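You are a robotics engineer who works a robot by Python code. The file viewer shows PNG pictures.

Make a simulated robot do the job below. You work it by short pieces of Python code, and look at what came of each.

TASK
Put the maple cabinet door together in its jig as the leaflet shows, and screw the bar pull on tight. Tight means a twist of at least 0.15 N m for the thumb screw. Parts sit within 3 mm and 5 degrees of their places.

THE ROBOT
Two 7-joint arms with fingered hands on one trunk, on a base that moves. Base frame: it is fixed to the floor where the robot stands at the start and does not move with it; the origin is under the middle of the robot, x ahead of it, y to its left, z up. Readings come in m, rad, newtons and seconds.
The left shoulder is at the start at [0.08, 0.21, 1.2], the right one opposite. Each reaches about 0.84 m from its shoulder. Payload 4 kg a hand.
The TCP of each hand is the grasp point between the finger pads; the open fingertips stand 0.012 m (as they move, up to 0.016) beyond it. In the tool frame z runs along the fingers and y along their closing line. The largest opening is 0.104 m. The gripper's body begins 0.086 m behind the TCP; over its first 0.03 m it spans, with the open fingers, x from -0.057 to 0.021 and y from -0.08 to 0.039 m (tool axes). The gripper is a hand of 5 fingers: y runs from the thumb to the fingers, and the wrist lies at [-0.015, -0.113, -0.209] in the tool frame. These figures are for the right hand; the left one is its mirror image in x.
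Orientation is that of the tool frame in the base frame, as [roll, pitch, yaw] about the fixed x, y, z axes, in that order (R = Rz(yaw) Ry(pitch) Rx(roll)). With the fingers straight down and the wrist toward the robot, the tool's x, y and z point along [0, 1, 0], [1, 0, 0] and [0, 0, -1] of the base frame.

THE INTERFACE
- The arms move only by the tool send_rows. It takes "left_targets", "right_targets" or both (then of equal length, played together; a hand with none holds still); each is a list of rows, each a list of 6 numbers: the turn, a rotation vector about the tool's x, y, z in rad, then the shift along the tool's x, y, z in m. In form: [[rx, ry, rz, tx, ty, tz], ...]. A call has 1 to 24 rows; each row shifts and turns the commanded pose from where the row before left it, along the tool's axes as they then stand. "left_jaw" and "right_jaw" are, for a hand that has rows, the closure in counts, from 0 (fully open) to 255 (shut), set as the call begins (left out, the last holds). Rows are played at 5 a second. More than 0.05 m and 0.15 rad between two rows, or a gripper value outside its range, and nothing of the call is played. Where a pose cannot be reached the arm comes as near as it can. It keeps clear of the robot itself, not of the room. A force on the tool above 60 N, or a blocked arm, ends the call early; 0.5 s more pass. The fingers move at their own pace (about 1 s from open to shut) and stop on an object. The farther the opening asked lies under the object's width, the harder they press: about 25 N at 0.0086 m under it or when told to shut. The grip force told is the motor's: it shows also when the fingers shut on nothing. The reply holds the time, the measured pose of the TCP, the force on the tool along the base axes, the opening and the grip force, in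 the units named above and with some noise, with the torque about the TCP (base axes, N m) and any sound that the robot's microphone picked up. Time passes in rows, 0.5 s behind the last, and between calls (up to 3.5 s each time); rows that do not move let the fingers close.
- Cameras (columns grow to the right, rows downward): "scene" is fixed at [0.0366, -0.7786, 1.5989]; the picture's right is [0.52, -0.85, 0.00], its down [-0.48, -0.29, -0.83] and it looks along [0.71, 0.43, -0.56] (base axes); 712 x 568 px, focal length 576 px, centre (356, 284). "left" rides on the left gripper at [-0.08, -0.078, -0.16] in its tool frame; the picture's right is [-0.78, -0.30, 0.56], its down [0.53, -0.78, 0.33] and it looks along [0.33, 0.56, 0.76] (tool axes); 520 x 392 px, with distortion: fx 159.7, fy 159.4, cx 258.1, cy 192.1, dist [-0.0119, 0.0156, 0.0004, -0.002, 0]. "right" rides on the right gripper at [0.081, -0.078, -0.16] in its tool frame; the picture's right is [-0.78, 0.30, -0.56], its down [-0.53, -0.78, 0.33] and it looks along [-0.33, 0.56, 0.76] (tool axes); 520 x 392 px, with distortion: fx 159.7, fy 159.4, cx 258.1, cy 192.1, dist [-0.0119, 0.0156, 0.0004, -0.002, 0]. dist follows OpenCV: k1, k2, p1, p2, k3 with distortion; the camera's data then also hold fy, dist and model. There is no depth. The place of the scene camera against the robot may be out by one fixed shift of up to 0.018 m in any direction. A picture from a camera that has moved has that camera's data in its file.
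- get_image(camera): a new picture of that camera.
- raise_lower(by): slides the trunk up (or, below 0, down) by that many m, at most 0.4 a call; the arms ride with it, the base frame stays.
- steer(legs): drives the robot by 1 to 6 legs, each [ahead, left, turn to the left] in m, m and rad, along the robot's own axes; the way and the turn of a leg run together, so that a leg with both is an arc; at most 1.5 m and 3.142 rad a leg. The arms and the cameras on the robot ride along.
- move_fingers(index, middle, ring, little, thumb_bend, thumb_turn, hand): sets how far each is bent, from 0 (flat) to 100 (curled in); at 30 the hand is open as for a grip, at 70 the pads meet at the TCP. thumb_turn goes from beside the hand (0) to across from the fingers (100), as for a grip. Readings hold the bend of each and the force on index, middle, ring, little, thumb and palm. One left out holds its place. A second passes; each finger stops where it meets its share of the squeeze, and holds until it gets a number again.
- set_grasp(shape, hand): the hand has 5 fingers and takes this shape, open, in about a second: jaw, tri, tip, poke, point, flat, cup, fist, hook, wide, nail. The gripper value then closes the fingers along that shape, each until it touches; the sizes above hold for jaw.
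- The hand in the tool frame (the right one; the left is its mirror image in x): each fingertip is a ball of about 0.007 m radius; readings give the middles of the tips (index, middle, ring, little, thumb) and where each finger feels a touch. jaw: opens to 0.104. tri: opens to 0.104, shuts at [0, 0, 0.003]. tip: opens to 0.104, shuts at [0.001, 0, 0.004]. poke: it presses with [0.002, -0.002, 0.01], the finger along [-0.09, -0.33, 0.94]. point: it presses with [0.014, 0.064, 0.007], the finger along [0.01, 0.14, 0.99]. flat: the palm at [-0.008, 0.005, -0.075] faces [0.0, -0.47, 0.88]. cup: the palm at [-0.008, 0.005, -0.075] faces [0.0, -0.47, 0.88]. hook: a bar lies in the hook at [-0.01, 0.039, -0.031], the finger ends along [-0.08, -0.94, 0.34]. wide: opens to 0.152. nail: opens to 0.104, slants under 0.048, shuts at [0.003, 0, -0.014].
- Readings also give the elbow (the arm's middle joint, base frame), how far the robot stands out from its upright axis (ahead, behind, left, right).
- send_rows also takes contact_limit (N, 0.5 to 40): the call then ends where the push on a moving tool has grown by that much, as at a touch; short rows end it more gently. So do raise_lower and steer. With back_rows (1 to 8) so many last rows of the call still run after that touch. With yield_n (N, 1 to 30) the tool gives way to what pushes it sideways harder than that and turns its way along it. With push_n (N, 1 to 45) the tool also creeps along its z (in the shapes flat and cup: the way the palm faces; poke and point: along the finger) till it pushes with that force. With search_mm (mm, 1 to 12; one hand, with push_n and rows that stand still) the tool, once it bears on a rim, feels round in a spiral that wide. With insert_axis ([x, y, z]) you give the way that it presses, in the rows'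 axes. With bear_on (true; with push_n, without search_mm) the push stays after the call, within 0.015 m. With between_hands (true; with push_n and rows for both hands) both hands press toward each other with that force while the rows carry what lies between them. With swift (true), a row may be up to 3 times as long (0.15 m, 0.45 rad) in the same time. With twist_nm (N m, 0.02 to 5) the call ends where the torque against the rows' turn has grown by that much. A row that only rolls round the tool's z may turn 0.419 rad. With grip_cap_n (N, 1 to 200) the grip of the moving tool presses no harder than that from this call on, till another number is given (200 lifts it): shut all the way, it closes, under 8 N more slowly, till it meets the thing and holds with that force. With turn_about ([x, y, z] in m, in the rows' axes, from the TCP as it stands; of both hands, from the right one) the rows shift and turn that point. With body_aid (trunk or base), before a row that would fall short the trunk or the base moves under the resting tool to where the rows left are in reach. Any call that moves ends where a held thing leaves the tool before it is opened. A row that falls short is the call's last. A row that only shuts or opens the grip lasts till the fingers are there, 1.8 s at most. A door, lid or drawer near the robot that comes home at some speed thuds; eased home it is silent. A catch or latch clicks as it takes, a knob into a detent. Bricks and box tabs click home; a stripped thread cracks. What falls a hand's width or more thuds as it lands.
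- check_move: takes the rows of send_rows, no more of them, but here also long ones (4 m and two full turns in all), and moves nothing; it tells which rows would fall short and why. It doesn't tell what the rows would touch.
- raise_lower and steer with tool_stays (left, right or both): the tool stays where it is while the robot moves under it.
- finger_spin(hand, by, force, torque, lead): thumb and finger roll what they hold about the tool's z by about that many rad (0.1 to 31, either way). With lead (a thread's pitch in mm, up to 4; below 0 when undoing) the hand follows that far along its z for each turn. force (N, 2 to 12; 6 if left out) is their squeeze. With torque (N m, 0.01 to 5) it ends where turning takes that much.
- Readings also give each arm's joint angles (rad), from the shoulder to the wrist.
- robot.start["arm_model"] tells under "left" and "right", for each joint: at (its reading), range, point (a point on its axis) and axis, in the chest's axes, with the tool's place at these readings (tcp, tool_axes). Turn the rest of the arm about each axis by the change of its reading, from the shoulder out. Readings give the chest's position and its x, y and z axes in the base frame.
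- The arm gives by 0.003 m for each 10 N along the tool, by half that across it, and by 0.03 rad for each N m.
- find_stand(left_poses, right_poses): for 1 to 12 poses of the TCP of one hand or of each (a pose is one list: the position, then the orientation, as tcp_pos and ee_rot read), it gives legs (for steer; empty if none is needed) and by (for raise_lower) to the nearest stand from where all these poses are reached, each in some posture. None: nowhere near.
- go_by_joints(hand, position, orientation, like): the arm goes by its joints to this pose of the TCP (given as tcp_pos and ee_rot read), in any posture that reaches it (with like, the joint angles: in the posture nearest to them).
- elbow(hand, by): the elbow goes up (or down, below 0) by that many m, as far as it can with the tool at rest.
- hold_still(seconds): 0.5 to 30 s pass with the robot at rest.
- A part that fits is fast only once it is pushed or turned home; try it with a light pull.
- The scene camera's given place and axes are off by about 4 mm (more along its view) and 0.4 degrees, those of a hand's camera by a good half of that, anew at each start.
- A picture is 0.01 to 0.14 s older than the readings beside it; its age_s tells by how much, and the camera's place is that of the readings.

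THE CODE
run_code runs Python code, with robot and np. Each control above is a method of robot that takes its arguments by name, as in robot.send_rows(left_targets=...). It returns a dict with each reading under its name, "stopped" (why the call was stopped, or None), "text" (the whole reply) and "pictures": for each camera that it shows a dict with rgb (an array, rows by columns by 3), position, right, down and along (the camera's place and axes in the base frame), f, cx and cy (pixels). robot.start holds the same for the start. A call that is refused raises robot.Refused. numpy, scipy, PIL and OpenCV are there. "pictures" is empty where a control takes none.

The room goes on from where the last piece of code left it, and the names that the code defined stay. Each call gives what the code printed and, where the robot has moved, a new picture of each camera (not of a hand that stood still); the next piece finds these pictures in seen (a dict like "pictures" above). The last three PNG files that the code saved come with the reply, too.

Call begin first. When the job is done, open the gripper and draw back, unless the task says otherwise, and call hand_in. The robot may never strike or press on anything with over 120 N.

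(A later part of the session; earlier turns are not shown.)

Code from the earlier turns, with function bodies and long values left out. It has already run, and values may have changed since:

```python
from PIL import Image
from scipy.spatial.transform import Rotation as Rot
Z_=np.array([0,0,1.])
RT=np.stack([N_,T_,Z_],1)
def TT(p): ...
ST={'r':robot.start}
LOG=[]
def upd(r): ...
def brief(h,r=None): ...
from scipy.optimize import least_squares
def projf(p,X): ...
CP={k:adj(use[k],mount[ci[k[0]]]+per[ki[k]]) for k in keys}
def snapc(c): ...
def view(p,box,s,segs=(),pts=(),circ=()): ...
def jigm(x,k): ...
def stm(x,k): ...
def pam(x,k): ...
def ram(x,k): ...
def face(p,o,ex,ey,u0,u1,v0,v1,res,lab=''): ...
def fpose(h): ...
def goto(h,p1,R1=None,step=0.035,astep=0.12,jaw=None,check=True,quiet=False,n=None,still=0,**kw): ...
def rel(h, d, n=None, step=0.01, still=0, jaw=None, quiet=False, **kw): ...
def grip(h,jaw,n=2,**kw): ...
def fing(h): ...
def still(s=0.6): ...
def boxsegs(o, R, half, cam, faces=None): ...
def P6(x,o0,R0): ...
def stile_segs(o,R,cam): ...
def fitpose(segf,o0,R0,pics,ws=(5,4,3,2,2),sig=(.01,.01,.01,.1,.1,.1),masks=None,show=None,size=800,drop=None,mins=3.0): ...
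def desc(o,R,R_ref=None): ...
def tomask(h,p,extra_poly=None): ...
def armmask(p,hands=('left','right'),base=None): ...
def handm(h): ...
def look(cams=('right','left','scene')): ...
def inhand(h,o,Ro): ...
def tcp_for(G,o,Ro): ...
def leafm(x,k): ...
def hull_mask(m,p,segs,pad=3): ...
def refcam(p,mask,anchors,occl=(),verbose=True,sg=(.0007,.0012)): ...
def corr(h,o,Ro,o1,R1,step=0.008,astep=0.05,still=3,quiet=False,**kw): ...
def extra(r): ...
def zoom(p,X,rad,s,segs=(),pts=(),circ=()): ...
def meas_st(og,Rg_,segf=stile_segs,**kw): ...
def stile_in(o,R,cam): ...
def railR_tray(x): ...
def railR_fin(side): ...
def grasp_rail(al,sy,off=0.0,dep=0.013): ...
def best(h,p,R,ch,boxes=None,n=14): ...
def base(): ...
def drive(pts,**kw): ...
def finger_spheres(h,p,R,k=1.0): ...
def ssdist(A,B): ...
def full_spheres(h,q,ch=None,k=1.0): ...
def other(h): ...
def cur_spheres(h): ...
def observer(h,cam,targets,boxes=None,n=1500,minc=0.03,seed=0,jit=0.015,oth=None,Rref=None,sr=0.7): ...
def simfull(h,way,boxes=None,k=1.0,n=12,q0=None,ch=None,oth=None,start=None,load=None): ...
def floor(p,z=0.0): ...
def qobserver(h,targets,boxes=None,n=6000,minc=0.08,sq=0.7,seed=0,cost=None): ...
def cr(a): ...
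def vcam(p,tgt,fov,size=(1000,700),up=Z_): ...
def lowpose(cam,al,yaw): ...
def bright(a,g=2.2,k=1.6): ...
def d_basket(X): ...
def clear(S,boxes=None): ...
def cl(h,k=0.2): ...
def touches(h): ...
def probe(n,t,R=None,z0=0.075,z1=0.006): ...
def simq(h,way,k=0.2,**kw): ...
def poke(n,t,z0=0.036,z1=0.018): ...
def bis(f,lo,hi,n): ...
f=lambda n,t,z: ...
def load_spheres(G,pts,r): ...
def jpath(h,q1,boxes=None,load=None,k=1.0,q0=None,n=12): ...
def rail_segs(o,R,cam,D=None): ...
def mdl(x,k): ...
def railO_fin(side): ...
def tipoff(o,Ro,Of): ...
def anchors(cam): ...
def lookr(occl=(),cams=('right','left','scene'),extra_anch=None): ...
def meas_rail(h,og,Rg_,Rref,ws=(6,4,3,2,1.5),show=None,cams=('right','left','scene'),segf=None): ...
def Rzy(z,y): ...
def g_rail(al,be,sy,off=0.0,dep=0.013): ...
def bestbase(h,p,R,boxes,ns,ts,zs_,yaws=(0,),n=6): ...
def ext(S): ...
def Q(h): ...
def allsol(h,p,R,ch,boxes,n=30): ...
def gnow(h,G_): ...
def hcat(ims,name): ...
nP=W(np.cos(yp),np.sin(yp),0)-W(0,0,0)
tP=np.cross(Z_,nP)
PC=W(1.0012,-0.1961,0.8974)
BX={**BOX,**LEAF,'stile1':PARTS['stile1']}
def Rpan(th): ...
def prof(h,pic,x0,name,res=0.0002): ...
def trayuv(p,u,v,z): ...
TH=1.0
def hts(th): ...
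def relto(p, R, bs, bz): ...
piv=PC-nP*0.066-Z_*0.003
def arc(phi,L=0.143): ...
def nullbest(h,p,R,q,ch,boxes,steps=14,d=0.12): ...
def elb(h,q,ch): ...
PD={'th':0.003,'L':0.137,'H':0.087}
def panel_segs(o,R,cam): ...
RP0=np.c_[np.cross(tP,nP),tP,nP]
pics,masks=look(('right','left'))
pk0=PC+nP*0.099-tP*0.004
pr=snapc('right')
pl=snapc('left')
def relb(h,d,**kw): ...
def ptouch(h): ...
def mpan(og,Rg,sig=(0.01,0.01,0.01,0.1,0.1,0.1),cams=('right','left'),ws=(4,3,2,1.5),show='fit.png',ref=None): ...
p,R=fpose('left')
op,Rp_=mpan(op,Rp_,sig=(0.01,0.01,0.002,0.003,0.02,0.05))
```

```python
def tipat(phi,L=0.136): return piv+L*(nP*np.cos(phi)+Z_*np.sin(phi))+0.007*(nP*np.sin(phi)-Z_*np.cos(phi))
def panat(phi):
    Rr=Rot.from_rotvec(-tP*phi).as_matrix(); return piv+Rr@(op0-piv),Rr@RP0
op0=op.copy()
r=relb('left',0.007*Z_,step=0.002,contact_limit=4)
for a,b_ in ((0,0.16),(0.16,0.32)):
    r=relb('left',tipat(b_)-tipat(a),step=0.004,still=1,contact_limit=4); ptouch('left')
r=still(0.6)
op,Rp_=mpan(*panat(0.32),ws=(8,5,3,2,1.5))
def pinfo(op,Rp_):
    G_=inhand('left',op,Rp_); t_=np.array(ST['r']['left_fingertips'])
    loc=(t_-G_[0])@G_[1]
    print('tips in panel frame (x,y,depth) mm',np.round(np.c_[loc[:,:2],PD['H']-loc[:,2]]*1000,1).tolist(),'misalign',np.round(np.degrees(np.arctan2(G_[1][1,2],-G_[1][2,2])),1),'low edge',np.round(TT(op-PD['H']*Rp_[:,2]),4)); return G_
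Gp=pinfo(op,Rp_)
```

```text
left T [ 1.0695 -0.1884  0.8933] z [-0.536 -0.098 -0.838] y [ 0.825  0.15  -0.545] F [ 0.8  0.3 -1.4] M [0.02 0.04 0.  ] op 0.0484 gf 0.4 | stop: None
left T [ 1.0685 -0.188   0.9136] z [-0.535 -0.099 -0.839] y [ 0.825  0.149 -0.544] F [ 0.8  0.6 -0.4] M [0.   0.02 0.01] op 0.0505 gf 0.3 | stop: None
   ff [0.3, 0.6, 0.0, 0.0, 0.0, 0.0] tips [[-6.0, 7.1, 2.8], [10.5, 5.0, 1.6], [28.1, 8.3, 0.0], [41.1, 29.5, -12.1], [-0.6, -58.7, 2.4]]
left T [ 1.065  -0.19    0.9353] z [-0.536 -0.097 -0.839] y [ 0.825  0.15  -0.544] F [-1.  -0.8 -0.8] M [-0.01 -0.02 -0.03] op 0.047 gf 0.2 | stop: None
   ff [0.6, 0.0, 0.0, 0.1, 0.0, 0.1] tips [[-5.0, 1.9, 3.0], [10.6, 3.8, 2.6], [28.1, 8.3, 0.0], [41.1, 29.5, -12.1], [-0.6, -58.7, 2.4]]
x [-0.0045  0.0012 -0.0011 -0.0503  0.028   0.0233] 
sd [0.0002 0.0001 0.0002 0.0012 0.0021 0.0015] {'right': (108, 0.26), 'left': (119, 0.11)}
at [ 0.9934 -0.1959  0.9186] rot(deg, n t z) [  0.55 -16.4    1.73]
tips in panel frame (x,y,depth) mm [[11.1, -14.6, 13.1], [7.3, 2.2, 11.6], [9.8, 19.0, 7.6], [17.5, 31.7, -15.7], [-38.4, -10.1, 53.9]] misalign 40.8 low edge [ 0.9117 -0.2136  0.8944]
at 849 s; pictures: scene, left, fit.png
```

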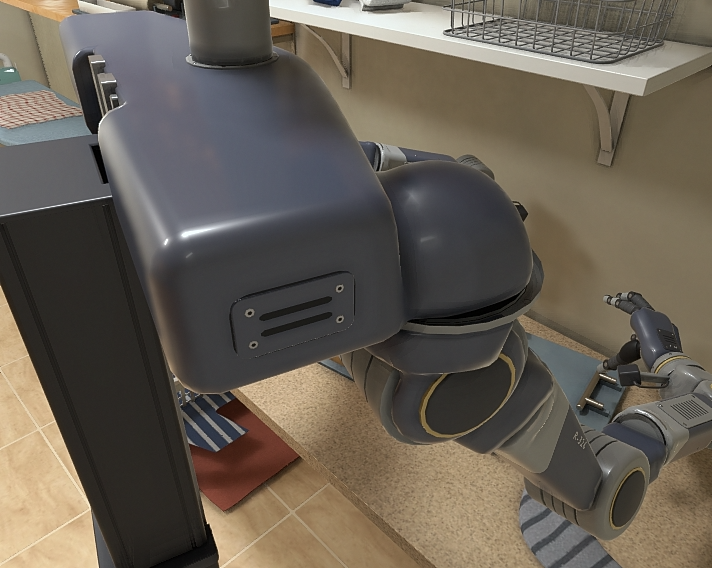

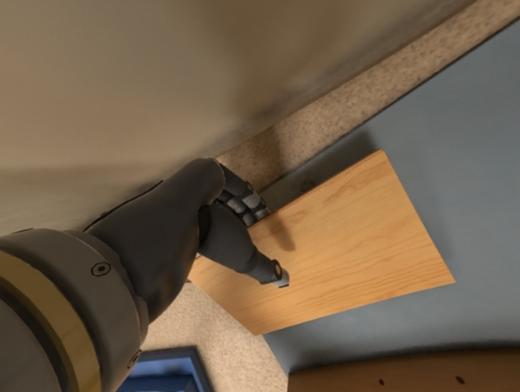

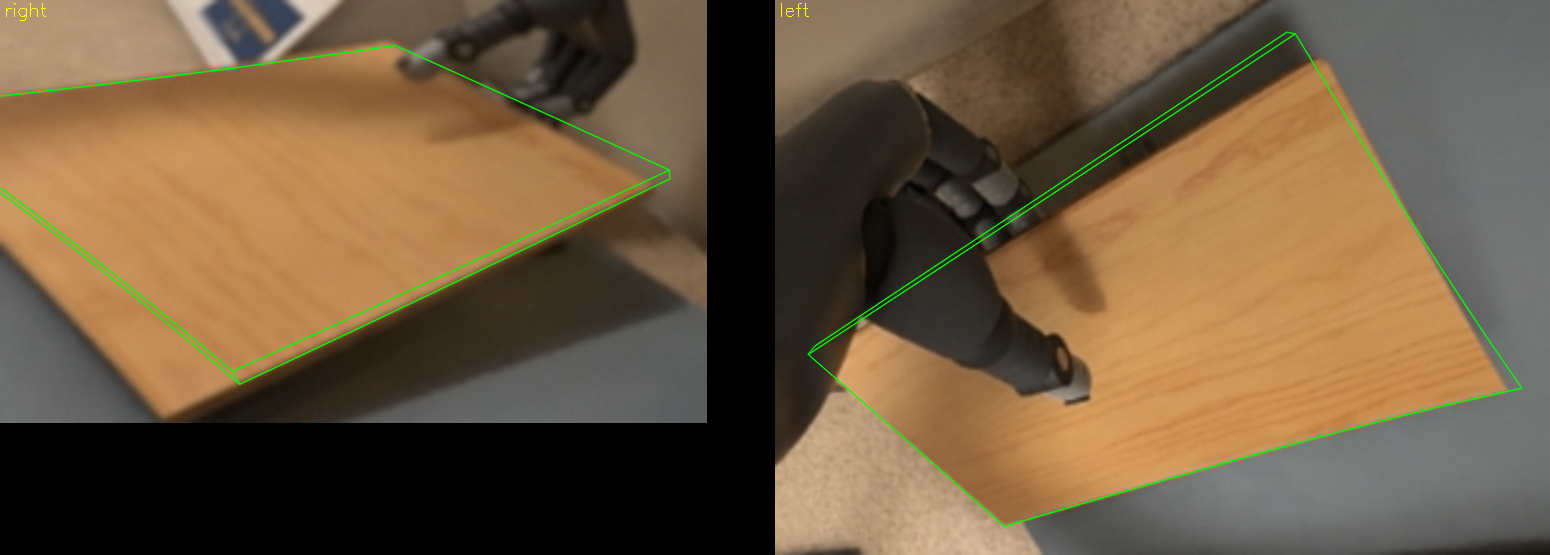

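```python
pics,masks=look(('right','left'))
def corners_fit(obs,o0,R0):
    # obs: list of (pic,(u,v),local point)
    def f(x):
        R_=Rot.from_rotvec(x[3:]).as_matrix()@R0; o_=o0+x[:3]
        return np.concatenate([projf(p,o_+R_@np.array(l))[0]-np.array(uv) for p,uv,l in obs])
    s=least_squares(f,np.zeros(6)); print('res',np.round(s.fun,1))
    return o0+s.x[:3],Rot.from_rotvec(s.x[3:]).as_matrix()@R0
L_,H_,th_=PD['L'],PD['H'],PD['th']
print(RP0[:,0])
obs=[(pics['left'],(383,151),(-th_,-L_,H_)),(pics['left'],(455,282),(-th_,-L_,-H_)),(pics['left'],(260,334),(-th_,L_,-H_))]
o1,R1=corners_fit(obs,op,Rp_); desc(o1,R1,RP0)
op,Rp_=fitpose(panel_segs,o1,R1,pics,ws=(6,4,3,2,1.5),masks=masks,show='fit.png'); desc(op,Rp_,RP0)
Gp=pinfo(op,Rp_); print((op-PC)@nP); ptouch('left')
```

```text
[ 0. -0. -1.]
res [-0.1  0.6  0.5 -0.6 -0.7 -0.1]
at [ 0.9822 -0.2072  0.894 ] rot(deg, n t z) [  3.01 -11.15  -2.07]
x [ 0.002   0.0009  0.0038  0.0039 -0.0033 -0.0015] 
sd [0.0002 0.0001 0.0002 0.0018 0.0027 0.0015] {'right': (55, 0.59), 'left': (161, 0.08)}
at [ 0.9842 -0.2063  0.8978] rot(deg, n t z) [  3.23 -11.34  -2.17]
tips in panel frame (x,y,depth) mm [[-13.5, 0.0, -2.9], [-16.4, 17.0, -2.9], [-13.4, 34.0, -5.8], [-6.8, 48.0, -28.7], [-59.4, 3.8, 42.1]] misalign 45.3 low edge [ 0.8998 -0.2178  0.8802]
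-0.01851507916304573
   ff [0.1, 0.6, 0.0, 0.0, 0.0, 0.1] tips [[-5.7, 5.4, 3.5], [11.2, 3.7, 0.7], [28.1, 8.3, 0.0], [41.1, 29.5, -12.1], [-0.6, -58.7, 2.4]]
at 849 s; pictures: fit.png
```

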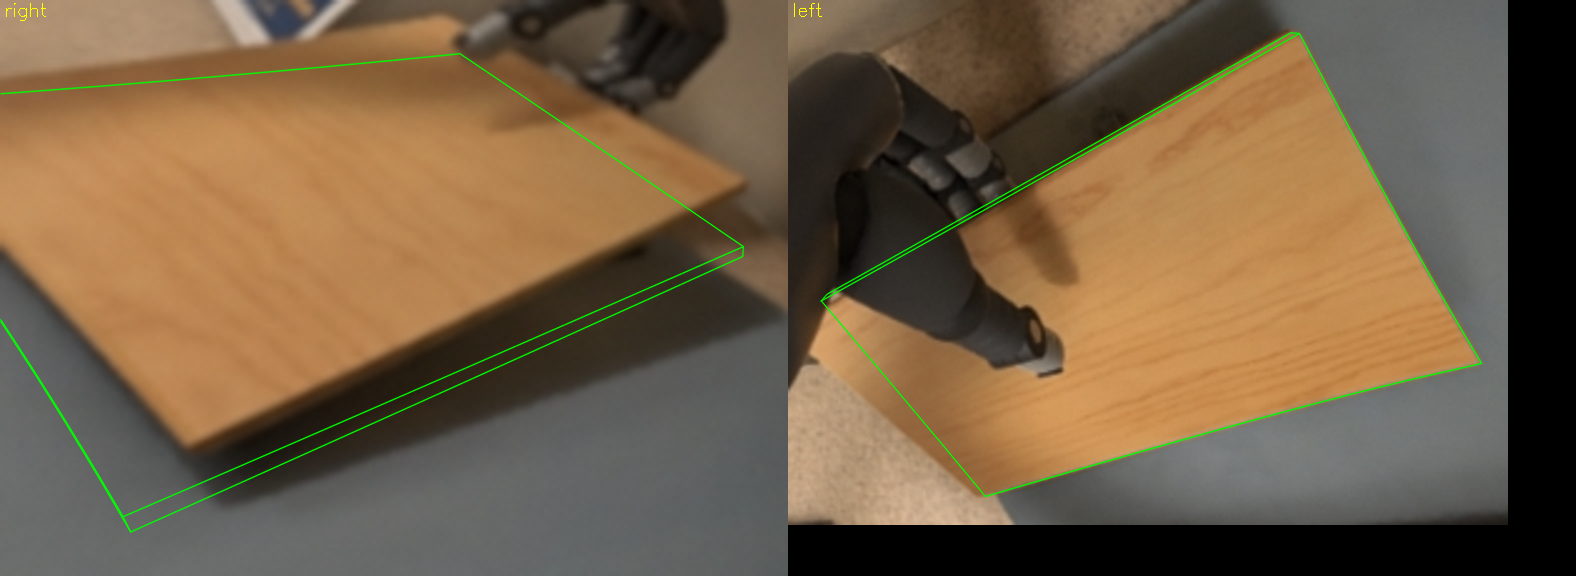

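```python
a=view(pics['right'],(0,120,200,280),6); b=view(pics['left'],(170,130,470,350),4)
Image.fromarray(bright(a,1.5,1.2)).save('a.png'); Image.fromarray(b).save('b.png')
```

```text
at 849 s; pictures: a.png, b.png
```

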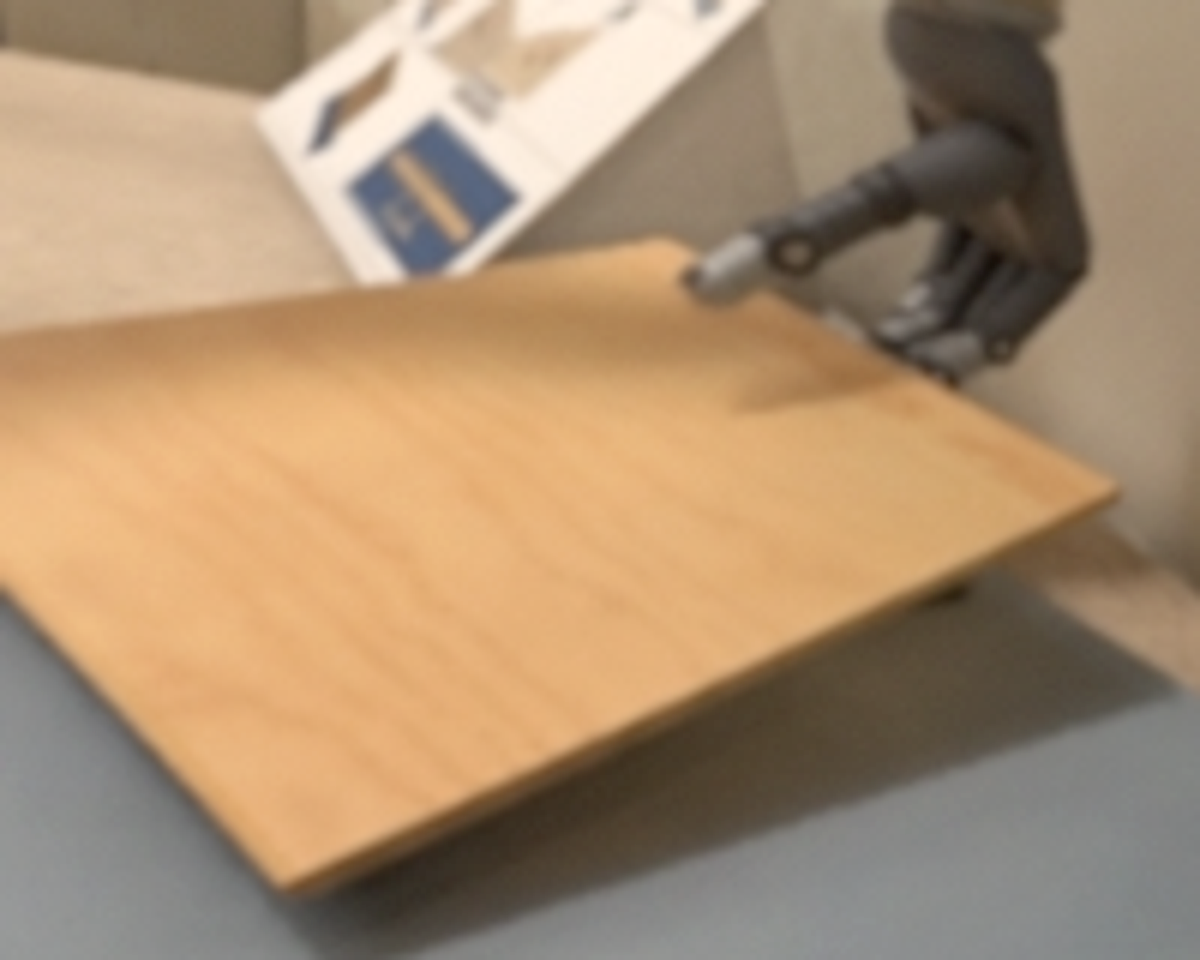

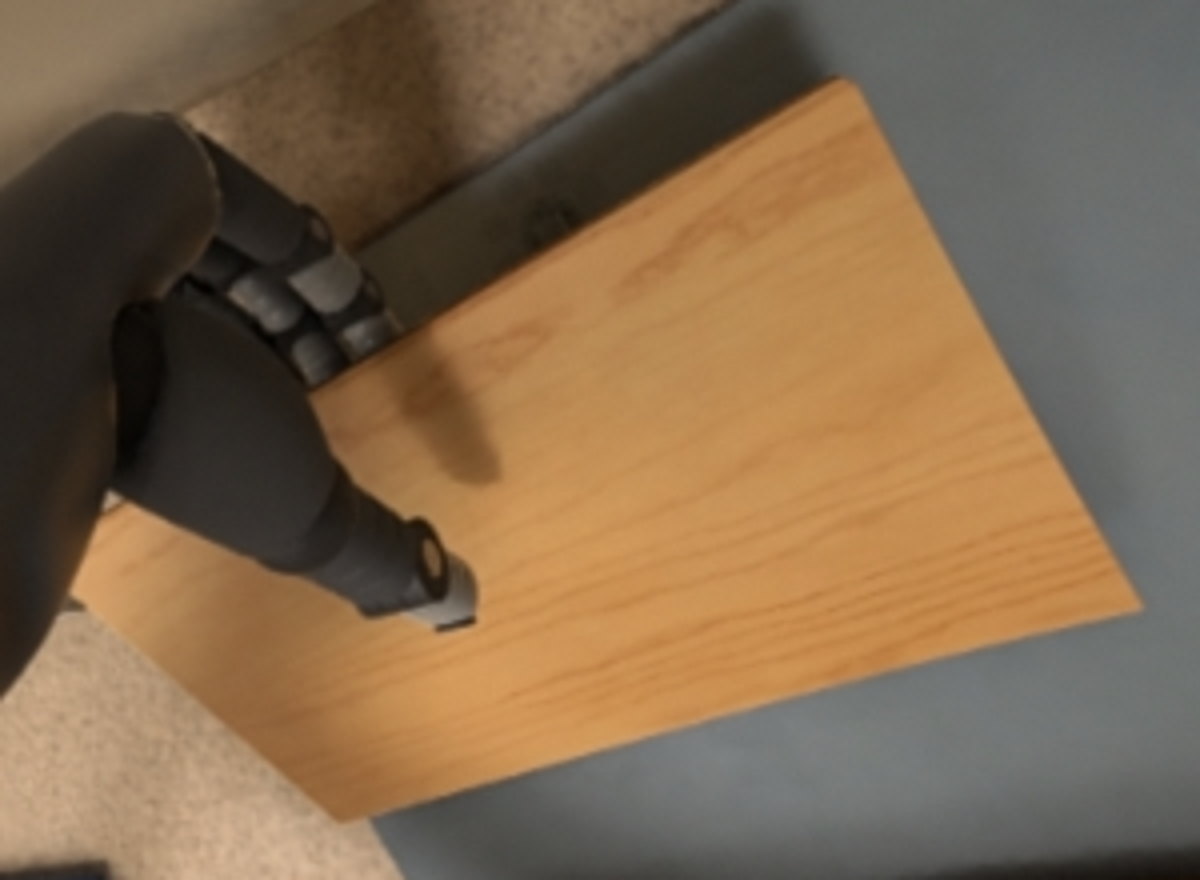

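```python
def rr(u,v): return (u/6-0.5,120+v/6-0.5)
def ll(u,v): return (170+u/4-0.5,130+v/4-0.5)
obs=[(pics['left'],ll(853,82),(-th_,-L_,H_)),(pics['left'],ll(1143,607),(-th_,-L_,-H_)),(pics['left'],ll(340,823),(-th_,L_,-H_)),
     (pics['right'],rr(1120,486),(-th_,-L_,H_)),(pics['right'],rr(280,888),(-th_,-L_,-H_)),(pics['right'],rr(665,237),(-th_,L_,H_))]
o1,R1=corners_fit(obs,op,Rp_); desc(o1,R1,RP0)
op,Rp_=fitpose(panel_segs,o1,R1,pics,ws=(3,2,1.5),masks=masks,show='fit.png'); desc(op,Rp_,RP0)
Gp=pinfo(op,Rp_); print((op-PC)@nP)
```

```text
res [ 0.2  0.1 -0.7  1.   0.6  0.4  0.3 -0.3  0.6  0.4  0.3  0.6]
at [ 0.9855 -0.1983  0.9138] rot(deg, n t z) [  2.5  -18.51  -0.1 ]
x [-0.     -0.0003  0.0004  0.0015 -0.0021 -0.0004] 
sd [0.0001 0.0001 0.0001 0.0011 0.0015 0.0012] {'right': (143, 0.32), 'left': (167, 0.15)}
at [ 0.9855 -0.1987  0.9142] rot(deg, n t z) [  2.58 -18.63  -0.13]
tips in panel frame (x,y,depth) mm [[12.4, -10.9, 3.9], [9.2, 6.0, 2.9], [12.1, 23.0, -0.3], [21.2, 36.3, -22.8], [-38.7, -6.7, 42.7]] misalign 38.2 low edge [ 0.9044 -0.213   0.8862]
-0.015906328627463592
at 849 s; pictures: fit.png
```

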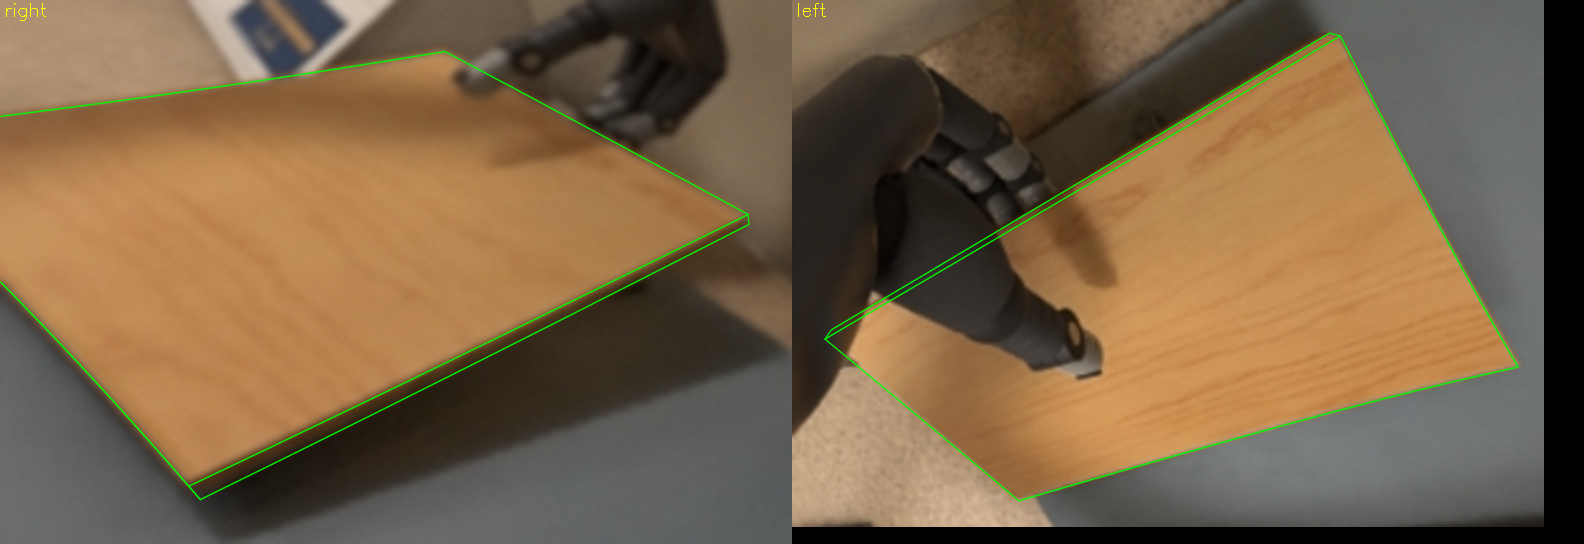

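```python
r=relb('left',-0.047*Z_-0.004*nP,step=0.006,still=2); ptouch('left')
p,R=fpose('left'); print((p-PC)@nP,p[2])
pics,masks=look(('right','left'))
og=PC-0.016*nP+0.0014*Z_
op,Rp_=fitpose(panel_segs,og,RP0,pics,ws=(8,6,4,3,2,1.5),masks=masks,show='fit.png',sig=(0.02,0.02,0.002,0.01,0.01,0.1)); desc(op,Rp_,RP0)
Gp=pinfo(op,Rp_); print((op-PC)@nP)
```

```text
left T [ 1.0612 -0.1898  0.8906] z [-0.536 -0.102 -0.838] y [ 0.825  0.151 -0.545] F [-0.7 -0.3  0. ] M [-0.02  0.03  0.04] op 0.0497 gf 0.0 | stop: None
  > left_mean force (n t z) [-0.53 -0.36  0.11]
   ff [0.0, 0.0, 0.0, 0.1, 0.1, 0.0] tips [[-5.7, 5.4, 3.5], [10.5, 5.2, 2.3], [28.1, 8.3, 0.0], [41.1, 29.5, -12.1], [-0.6, -58.7, 2.4]]
0.06078032705475494 0.8895678920956093
x [-0.0068  0.0006 -0.0007 -0.008   0.0039 -0.0052] 
sd [0.0001 0.0001 0.0001 0.0007 0.0016 0.001 ] {'right': (120, 0.21), 'left': (232, 0.09)}
at [ 0.9787 -0.1983  0.8981] rot(deg, n t z) [-0.46  0.23 -0.3 ]
tips in panel frame (x,y,depth) mm [[14.0, -11.1, 0.9], [12.8, 5.1, 0.6], [12.5, 22.8, -3.0], [13.7, 36.1, -27.2], [-21.6, -6.8, 54.3]] misalign 57.3 low edge [ 0.893  -0.2131  0.8985]
-0.022543225735911852
at 851 s; pictures: scene, left, fit.png
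```

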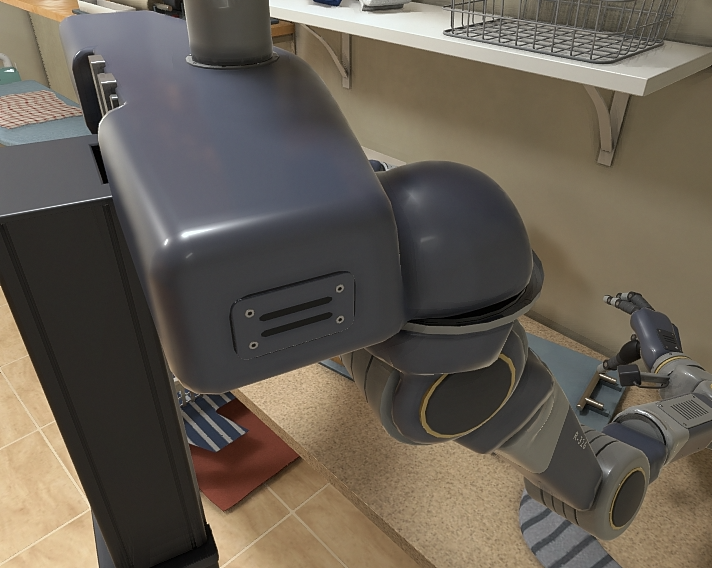

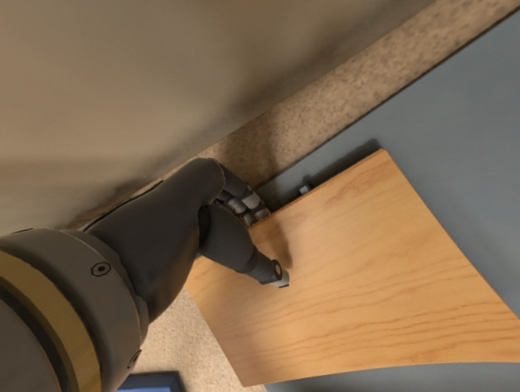

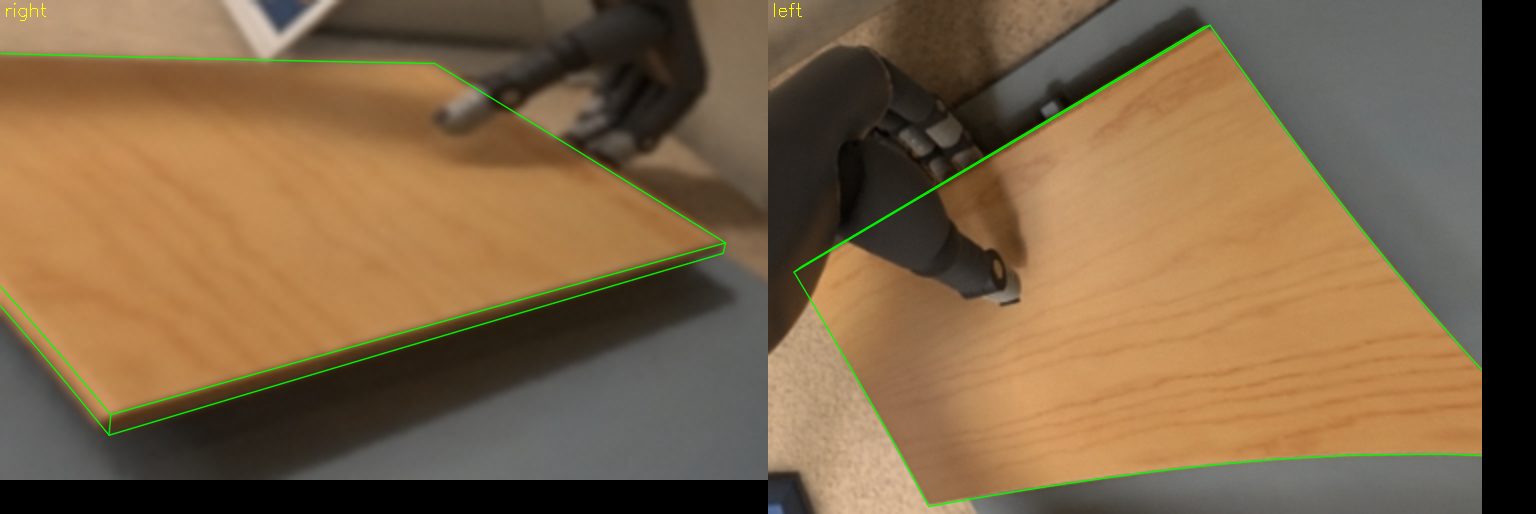

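```python
print([l for l in LOG[-12:] if isinstance(l,str) and ('thud' in l or 'sound' in l)] if isinstance(LOG,list) else type(LOG))
print(ST['r']['text'][-400:])
PC1=op.copy(); PC1[2]=0.898
r=relb('left',0.012*nP,step=0.004)
r=relb('left',0.035*Z_,step=0.008,contact_limit=3)
r=upd(robot.move_fingers(hand='left',index=60,middle=60,ring=57,little=47,thumb_bend=54)); r=still(1.2)
TH=0.86; print(hts(TH))
p1=PC1+nP*(0.087+0.011-0.0127)-tP*0.004; p1[2]=0.925
q,o_=simfull('left',[(p1,Rpan(TH)),(p1-0.028*Z_,Rpan(TH))],{k:v for k,v in BX.items() if k!='table'},k=0.3); print(TT(p1))
```

```text
[]
3, 0.466, 1.922, -1.045, -1.592]
right_elbow: [0.4516, -0.7843, 1.1377]
left joints allow a turn about the tool's z of: [0.873, -0.873]
trunk travel left (down, up): [-0.742, 0.098]
robot x, y, heading: [0.343, -0.4455, -0.557]
stands out: [0.688, 0.27, 0.467, 0.285]
chest position: [0.3477, -0.446, 1.3658]
chest axes: [[0.8475, -0.5307, -0.0033], [0.5307, 0.8476, -0.0008], [0.0032, -0.0011, 1.0]]
left T [ 1.0741 -0.1886  0.8896] z [-0.534 -0.099 -0.839] y [ 0.826  0.151 -0.543] F [-0.3 -0.2  0.5] M [0.01 0.01 0.  ] op 0.0494 gf 0.0 | stop: None
left T [ 1.0739 -0.1872  0.9248] z [-0.534 -0.099 -0.839] y [ 0.826  0.151 -0.543] F [-0.   0.1 -0.1] M [ 0.    0.   -0.03] op 0.0494 gf 0.0 | stop: None
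[[ -5.6  12.8 -16.8]
 [ 11.4  12.9 -16.3]
 [ 28.8  18.7 -17.5]
 [ 42.7  37.8 -17.1]
 [ -0.3 -23.8  16.1]]
  sim [ 0.61  1.16 -1.51  0.59  1.31 -1.32  0.47] clear (0.028, 'wall') other 0.175 err 0.0001 jm 0.55
  sim [ 0.56  1.12 -1.5   0.47  1.32 -1.26  0.42] clear (0.01, 'table') other 0.170 err 0.0000 jm 0.44
[ 1.0634 -0.1873  0.925 ]
at 857 s; pictures: scene, left
```

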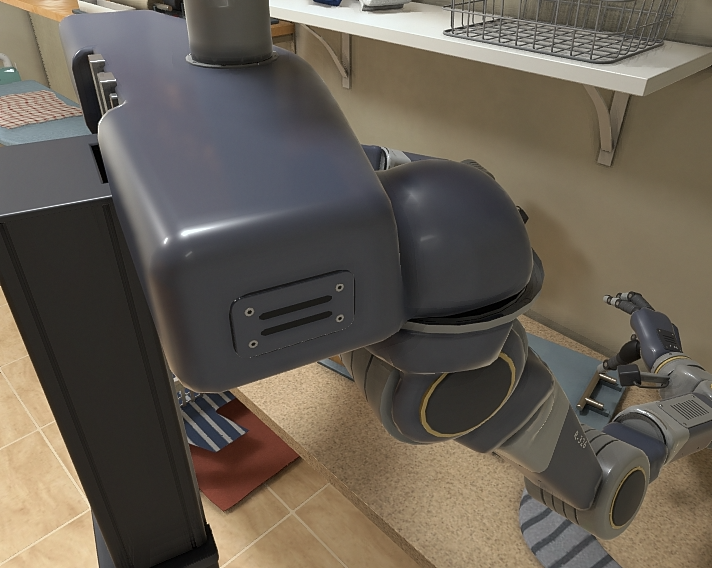

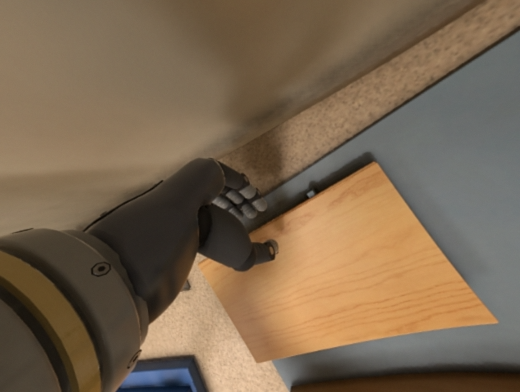

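```python
goto('left',p1,Rpan(TH),step=0.006,astep=0.04,contact_limit=4)
r=relb('left',-0.022*Z_,step=0.004,contact_limit=3)
r=relb('left',-0.008*Z_,step=0.0007,still=1,contact_limit=1.6); ptouch('left')
p,R=fpose('left'); print((p-PC1)@nP,p[2])
```

```text
left T [ 1.0624 -0.1872  0.9261] z [-0.64  -0.114 -0.76 ] y [ 0.749  0.129 -0.65 ] F [ 0.6  0.2 -0.2] M [ 0.    0.02 -0.03] op 0.0348 gf 0.1 | stop: None
left T [ 1.0647 -0.1868  0.9034] z [-0.639 -0.116 -0.761] y [ 0.75   0.129 -0.649] F [-0.2  0.3  0.1] M [ 0.03 -0.01 -0.01] op 0.0348 gf 0.0 | stop: None
left T [ 1.0631 -0.188   0.8954] z [-0.639 -0.114 -0.761] y [ 0.75   0.129 -0.649] F [-0.5  0.1 -0.1] M [ 0.02  0.01 -0.01] op 0.0348 gf 0.1 | stop: None
   ff [0.0, 0.0, 0.0, 0.1, 0.0, 0.0] tips [[-5.6, 20.7, 4.4], [11.4, 20.4, 4.0], [28.8, 25.6, 1.0], [42.7, 39.8, -11.7], [-0.3, -28.5, 3.3]]
0.08556379106538384 0.8951365088397336
at 862 s; pictures: scene, left
```

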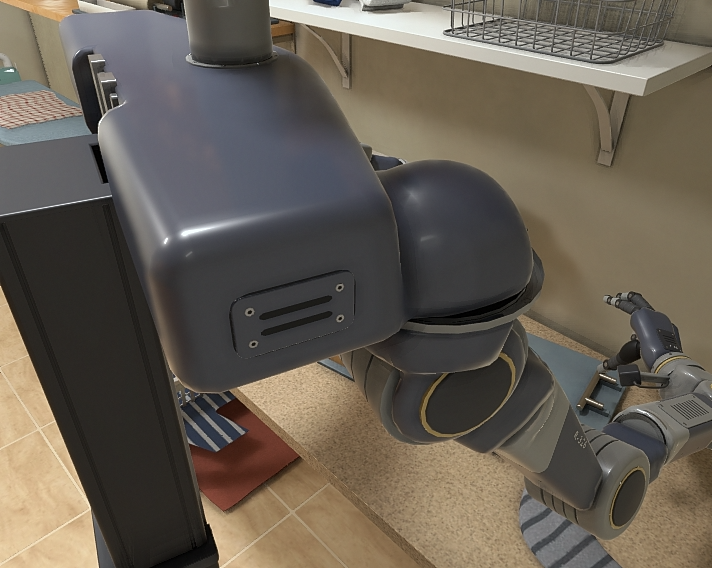

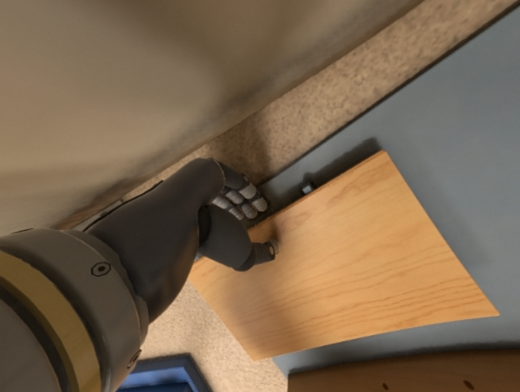

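```python
pr=snapc('right'); pl=snapc('left'); p,R=fpose('left')
tp_=p+np.array(ST['r']['left_fingertips'])@R.T
print(np.round([TT(x) for x in tp_],4))
hcat([bright(zoom(pr,p,35,10,pts=tp_),1.8,1.4),bright(zoom(pl,p,60,7,pts=tp_),1.8,1.4)],'z.png')
r=relb('left',-0.002*Z_,step=0.0005,still=3,contact_limit=1.5); ptouch('left')
```

```text
[[ 1.0774 -0.191   0.8784]
 [ 1.0745 -0.1742  0.8788]
 [ 1.0773 -0.1561  0.8777]
 [ 1.0937 -0.1391  0.8781]
 [ 1.0403 -0.192   0.9111]]
left T [ 1.0634 -0.1878  0.8962] z [-0.637 -0.114 -0.763] y [ 0.751  0.13  -0.647] F [ 0.1 -0.1  1.8] M [ 0.02 -0.05  0.  ] op 0.0348 gf 1.1 | stop: stopped in row 2 (left hand): the force on the tool changed by as much as was asked; the commanded pose now lies on the row's line, as far along as the tool got
  > stopped in row 2 (left hand): the force on the tool changed by as much as was asked; the commanded pose now lies on the row's line, as far along as the tool got
   ff [0.1, 1.9, 0.0, 0.0, 0.1, 0.0] tips [[-5.6, 20.7, 4.4], [12.2, 19.6, 3.4], [28.8, 25.6, 1.0], [42.7, 39.8, -11.7], [-0.3, -28.5, 3.3]]
at 863 s; pictures: scene, z.png
```

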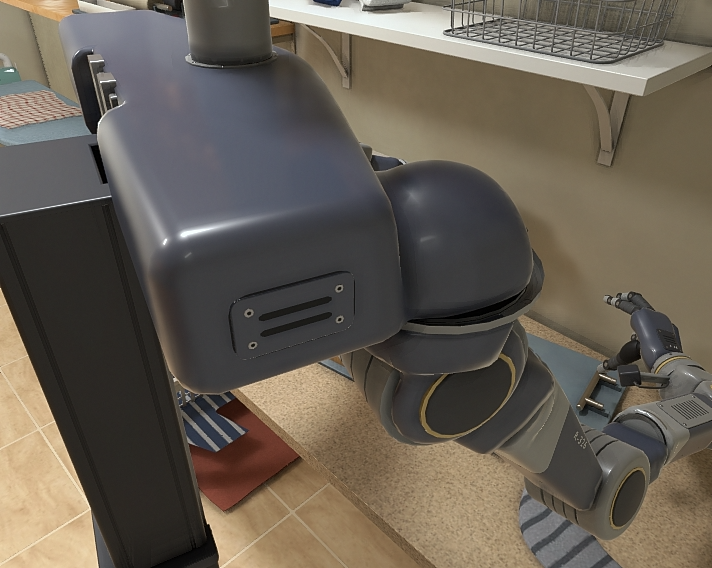

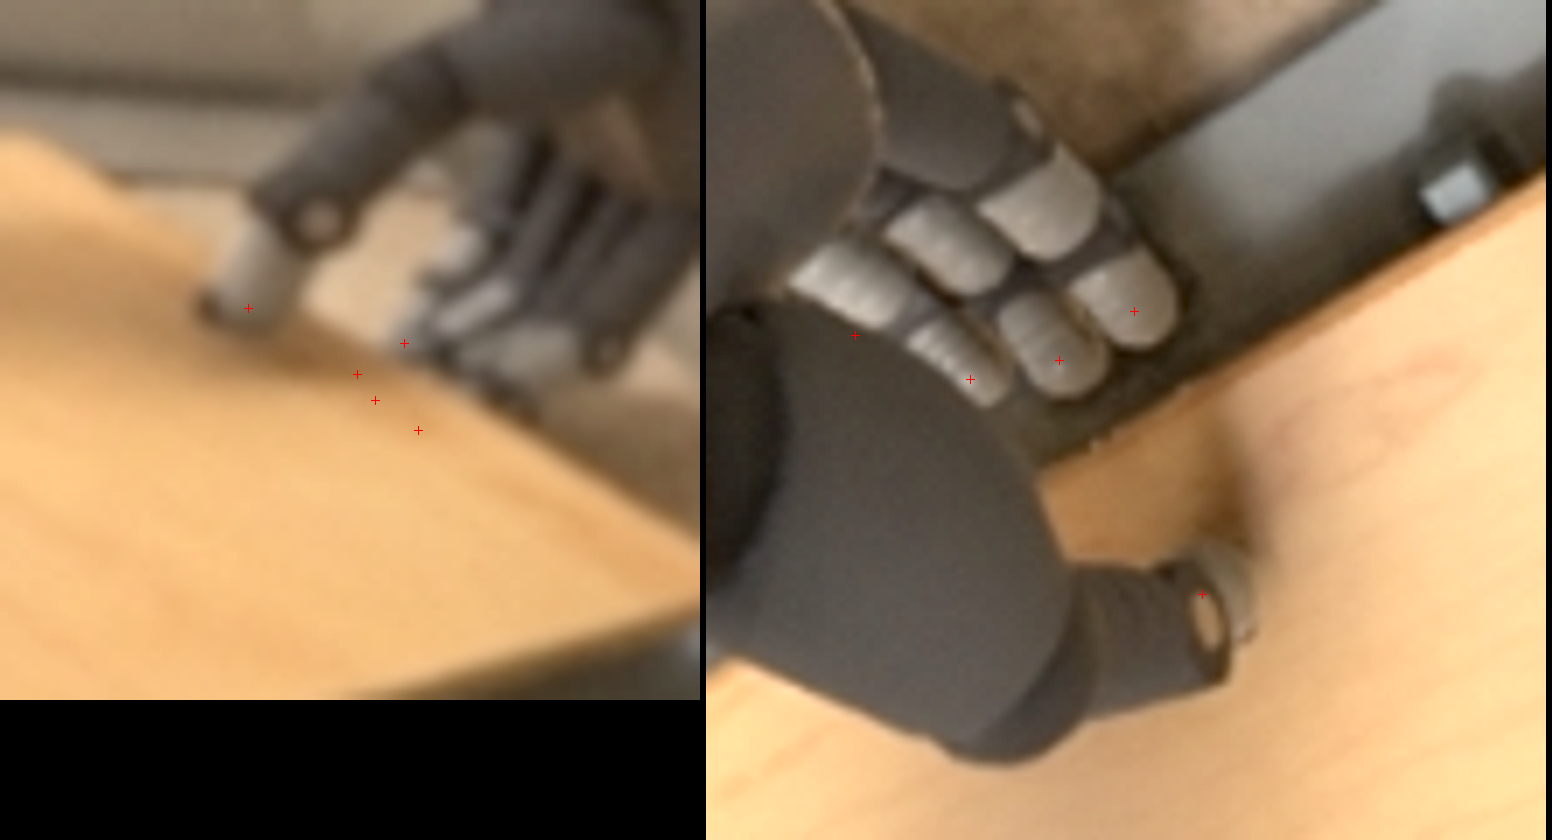

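```python
r=relb('left',0.0013*Z_,step=0.0007,still=1); ptouch('left')
r=relb('left',-0.031*nP,step=0.002,still=2,contact_limit=2.2); ptouch('left')
op,Rp_=mpan(op,Rp_,sig=(0.01,0.01,0.002,0.003,0.02,0.05)); Gp=pinfo(op,Rp_); print((op-PC)@nP)
```

```text
left T [ 1.0618 -0.1875  0.8968] z [-0.638 -0.115 -0.761] y [ 0.75   0.13  -0.648] F [-0.6 -0.7  0. ] M [-0.01  0.02 -0.02] op 0.0348 gf 0.0 | stop: None
   ff [0.0, 0.0, 0.0, 0.0, 0.0, 0.1] tips [[-5.6, 20.7, 4.4], [11.7, 19.8, 3.5], [28.8, 25.6, 1.0], [42.7, 39.8, -11.7], [-0.3, -28.5, 3.3]]
left T [ 1.0314 -0.1929  0.8963] z [-0.638 -0.115 -0.761] y [ 0.75   0.13  -0.648] F [0.1 0.3 0.2] M [-0.03  0.04 -0.02] op 0.0348 gf 0.1 | stop: None
  > right_mean force (n t z) [-0.4  -0.5   0.35]
   ff [0.0, 0.0, 0.0, 0.0, 0.0, 0.1] tips [[-5.6, 20.7, 4.4], [10.5, 19.8, 4.6], [28.8, 25.6, 1.0], [42.7, 39.8, -11.7], [-0.3, -28.5, 3.3]]
x [-0.0008 -0.0013  0.0008 -0.0008 -0.0015 -0.0002] 
sd [0.0001 0.0001 0.0001 0.0008 0.0019 0.0011] {'right': (120, 0.26), 'left': (212, 0.09)}
at [ 0.9779 -0.1996  0.8989] rot(deg, n t z) [-0.5   0.14 -0.31]
tips in panel frame (x,y,depth) mm [[18.9, -8.1, 20.4], [18.4, 7.9, 21.3], [19.3, 26.3, 14.6], [18.7, 40.3, -4.3], [-13.7, -3.2, 57.3]] misalign 49.8 low edge [ 0.8922 -0.2144  0.8992]
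-0.02355723030869192
at 869 s; pictures: scene, left, fit.png
```

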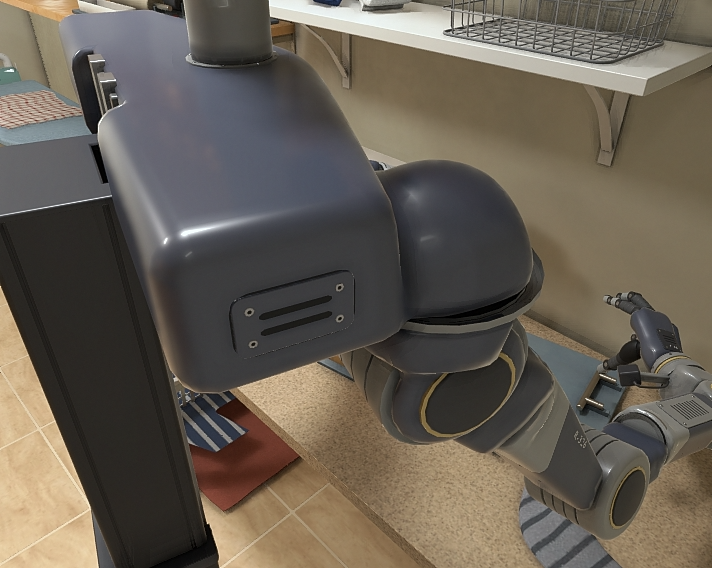

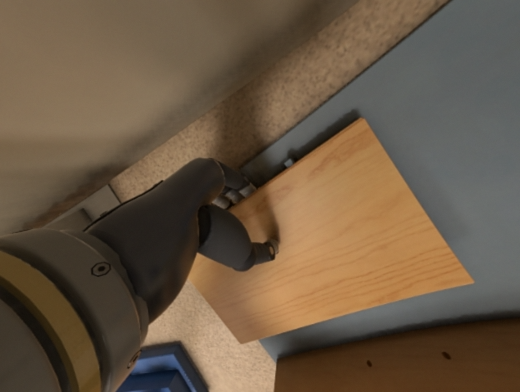

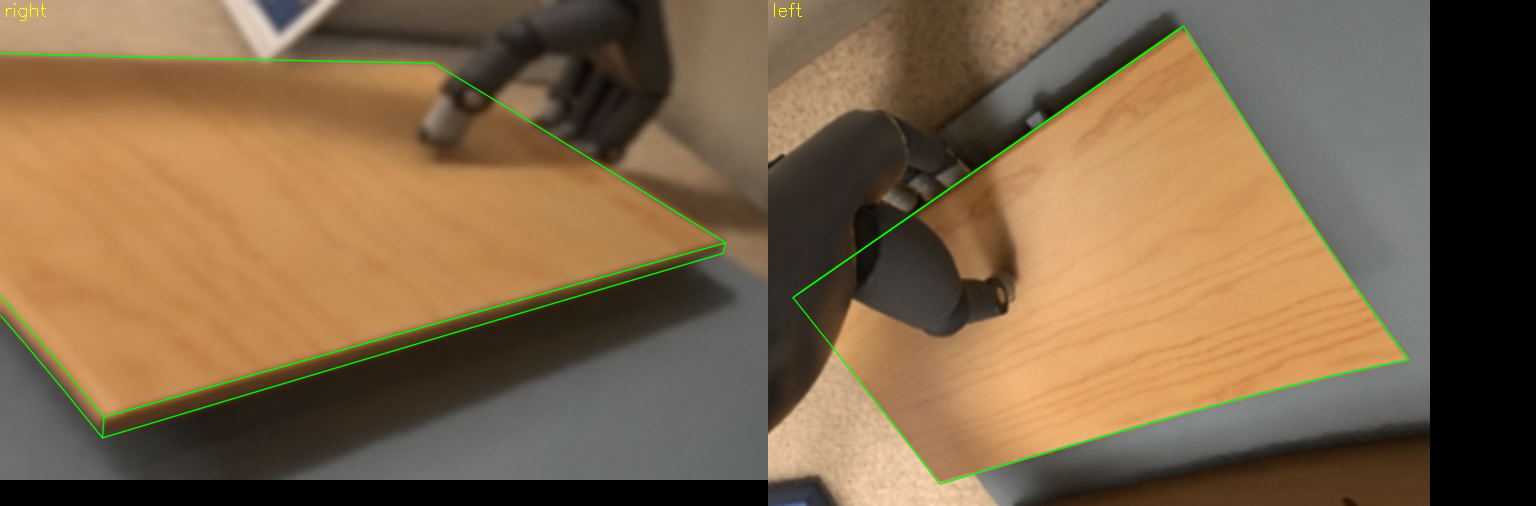

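```python
r=relb('left',0.005*Z_,n=6,still=4,jaw=255,grip_cap_n=10); ptouch('left')
r=still(0.8); ptouch('left'); brief('left')
op,Rp_=mpan(op+0.002*Z_,Rp_,ws=(6,4,3,2,1.5)); Gp=pinfo(op,Rp_); print((op-PC)@nP)
```

```text
left T [ 1.0317 -0.1936  0.9011] z [-0.646 -0.116 -0.755] y [ 0.745  0.123 -0.656] F [-1.1  0.1  1.7] M [-0.17  0.24 -0.03] op 0.015 gf 10.5 | stop: None
  > left_mean force (n t z) [-0.61 -0.06  1.96]
   ff [1.6, 2.4, 0.0, 3.4, 8.7, 0.0] tips [[-6.2, 12.5, 2.3], [11.1, 4.0, 3.4], [28.5, 9.3, 0.0], [43.5, 19.4, -11.9], [-0.6, -18.4, 2.0]]
   ff [1.1, 2.1, 0.4, 4.2, 9.8, 0.0] tips [[-6.2, 12.5, 2.3], [11.1, 4.0, 3.4], [28.5, 8.5, 0.1], [44.7, 18.9, -11.8], [-0.6, -18.4, 2.0]]
left T [ 1.0318 -0.1937  0.9012] z [-0.646 -0.116 -0.755] y [ 0.745  0.122 -0.656] F [-1.1  0.3  2.1] M [-0.27  0.22 -0.06] op 0.0149 gf 10.2 | stop: None
x [-0.0032 -0.0012 -0.0006  0.0064 -0.07    0.0293] 
sd [0.0001 0.0001 0.0001 0.0009 0.002  0.0012] {'right': (116, 0.41), 'left': (201, 0.12)}
at [ 0.9747 -0.2009  0.9003] rot(deg, n t z) [-0.12 -3.88  1.35]
tips in panel frame (x,y,depth) mm [[13.6, -10.6, 22.1], [8.3, 6.9, 28.4], [9.1, 24.2, 22.4], [7.9, 39.9, 6.1], [-8.4, -4.4, 43.7]] misalign 45.2 low edge [ 0.8897 -0.2181  0.8946]
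-0.026885736054542215
at 873 s; pictures: scene, left, fit.png
```

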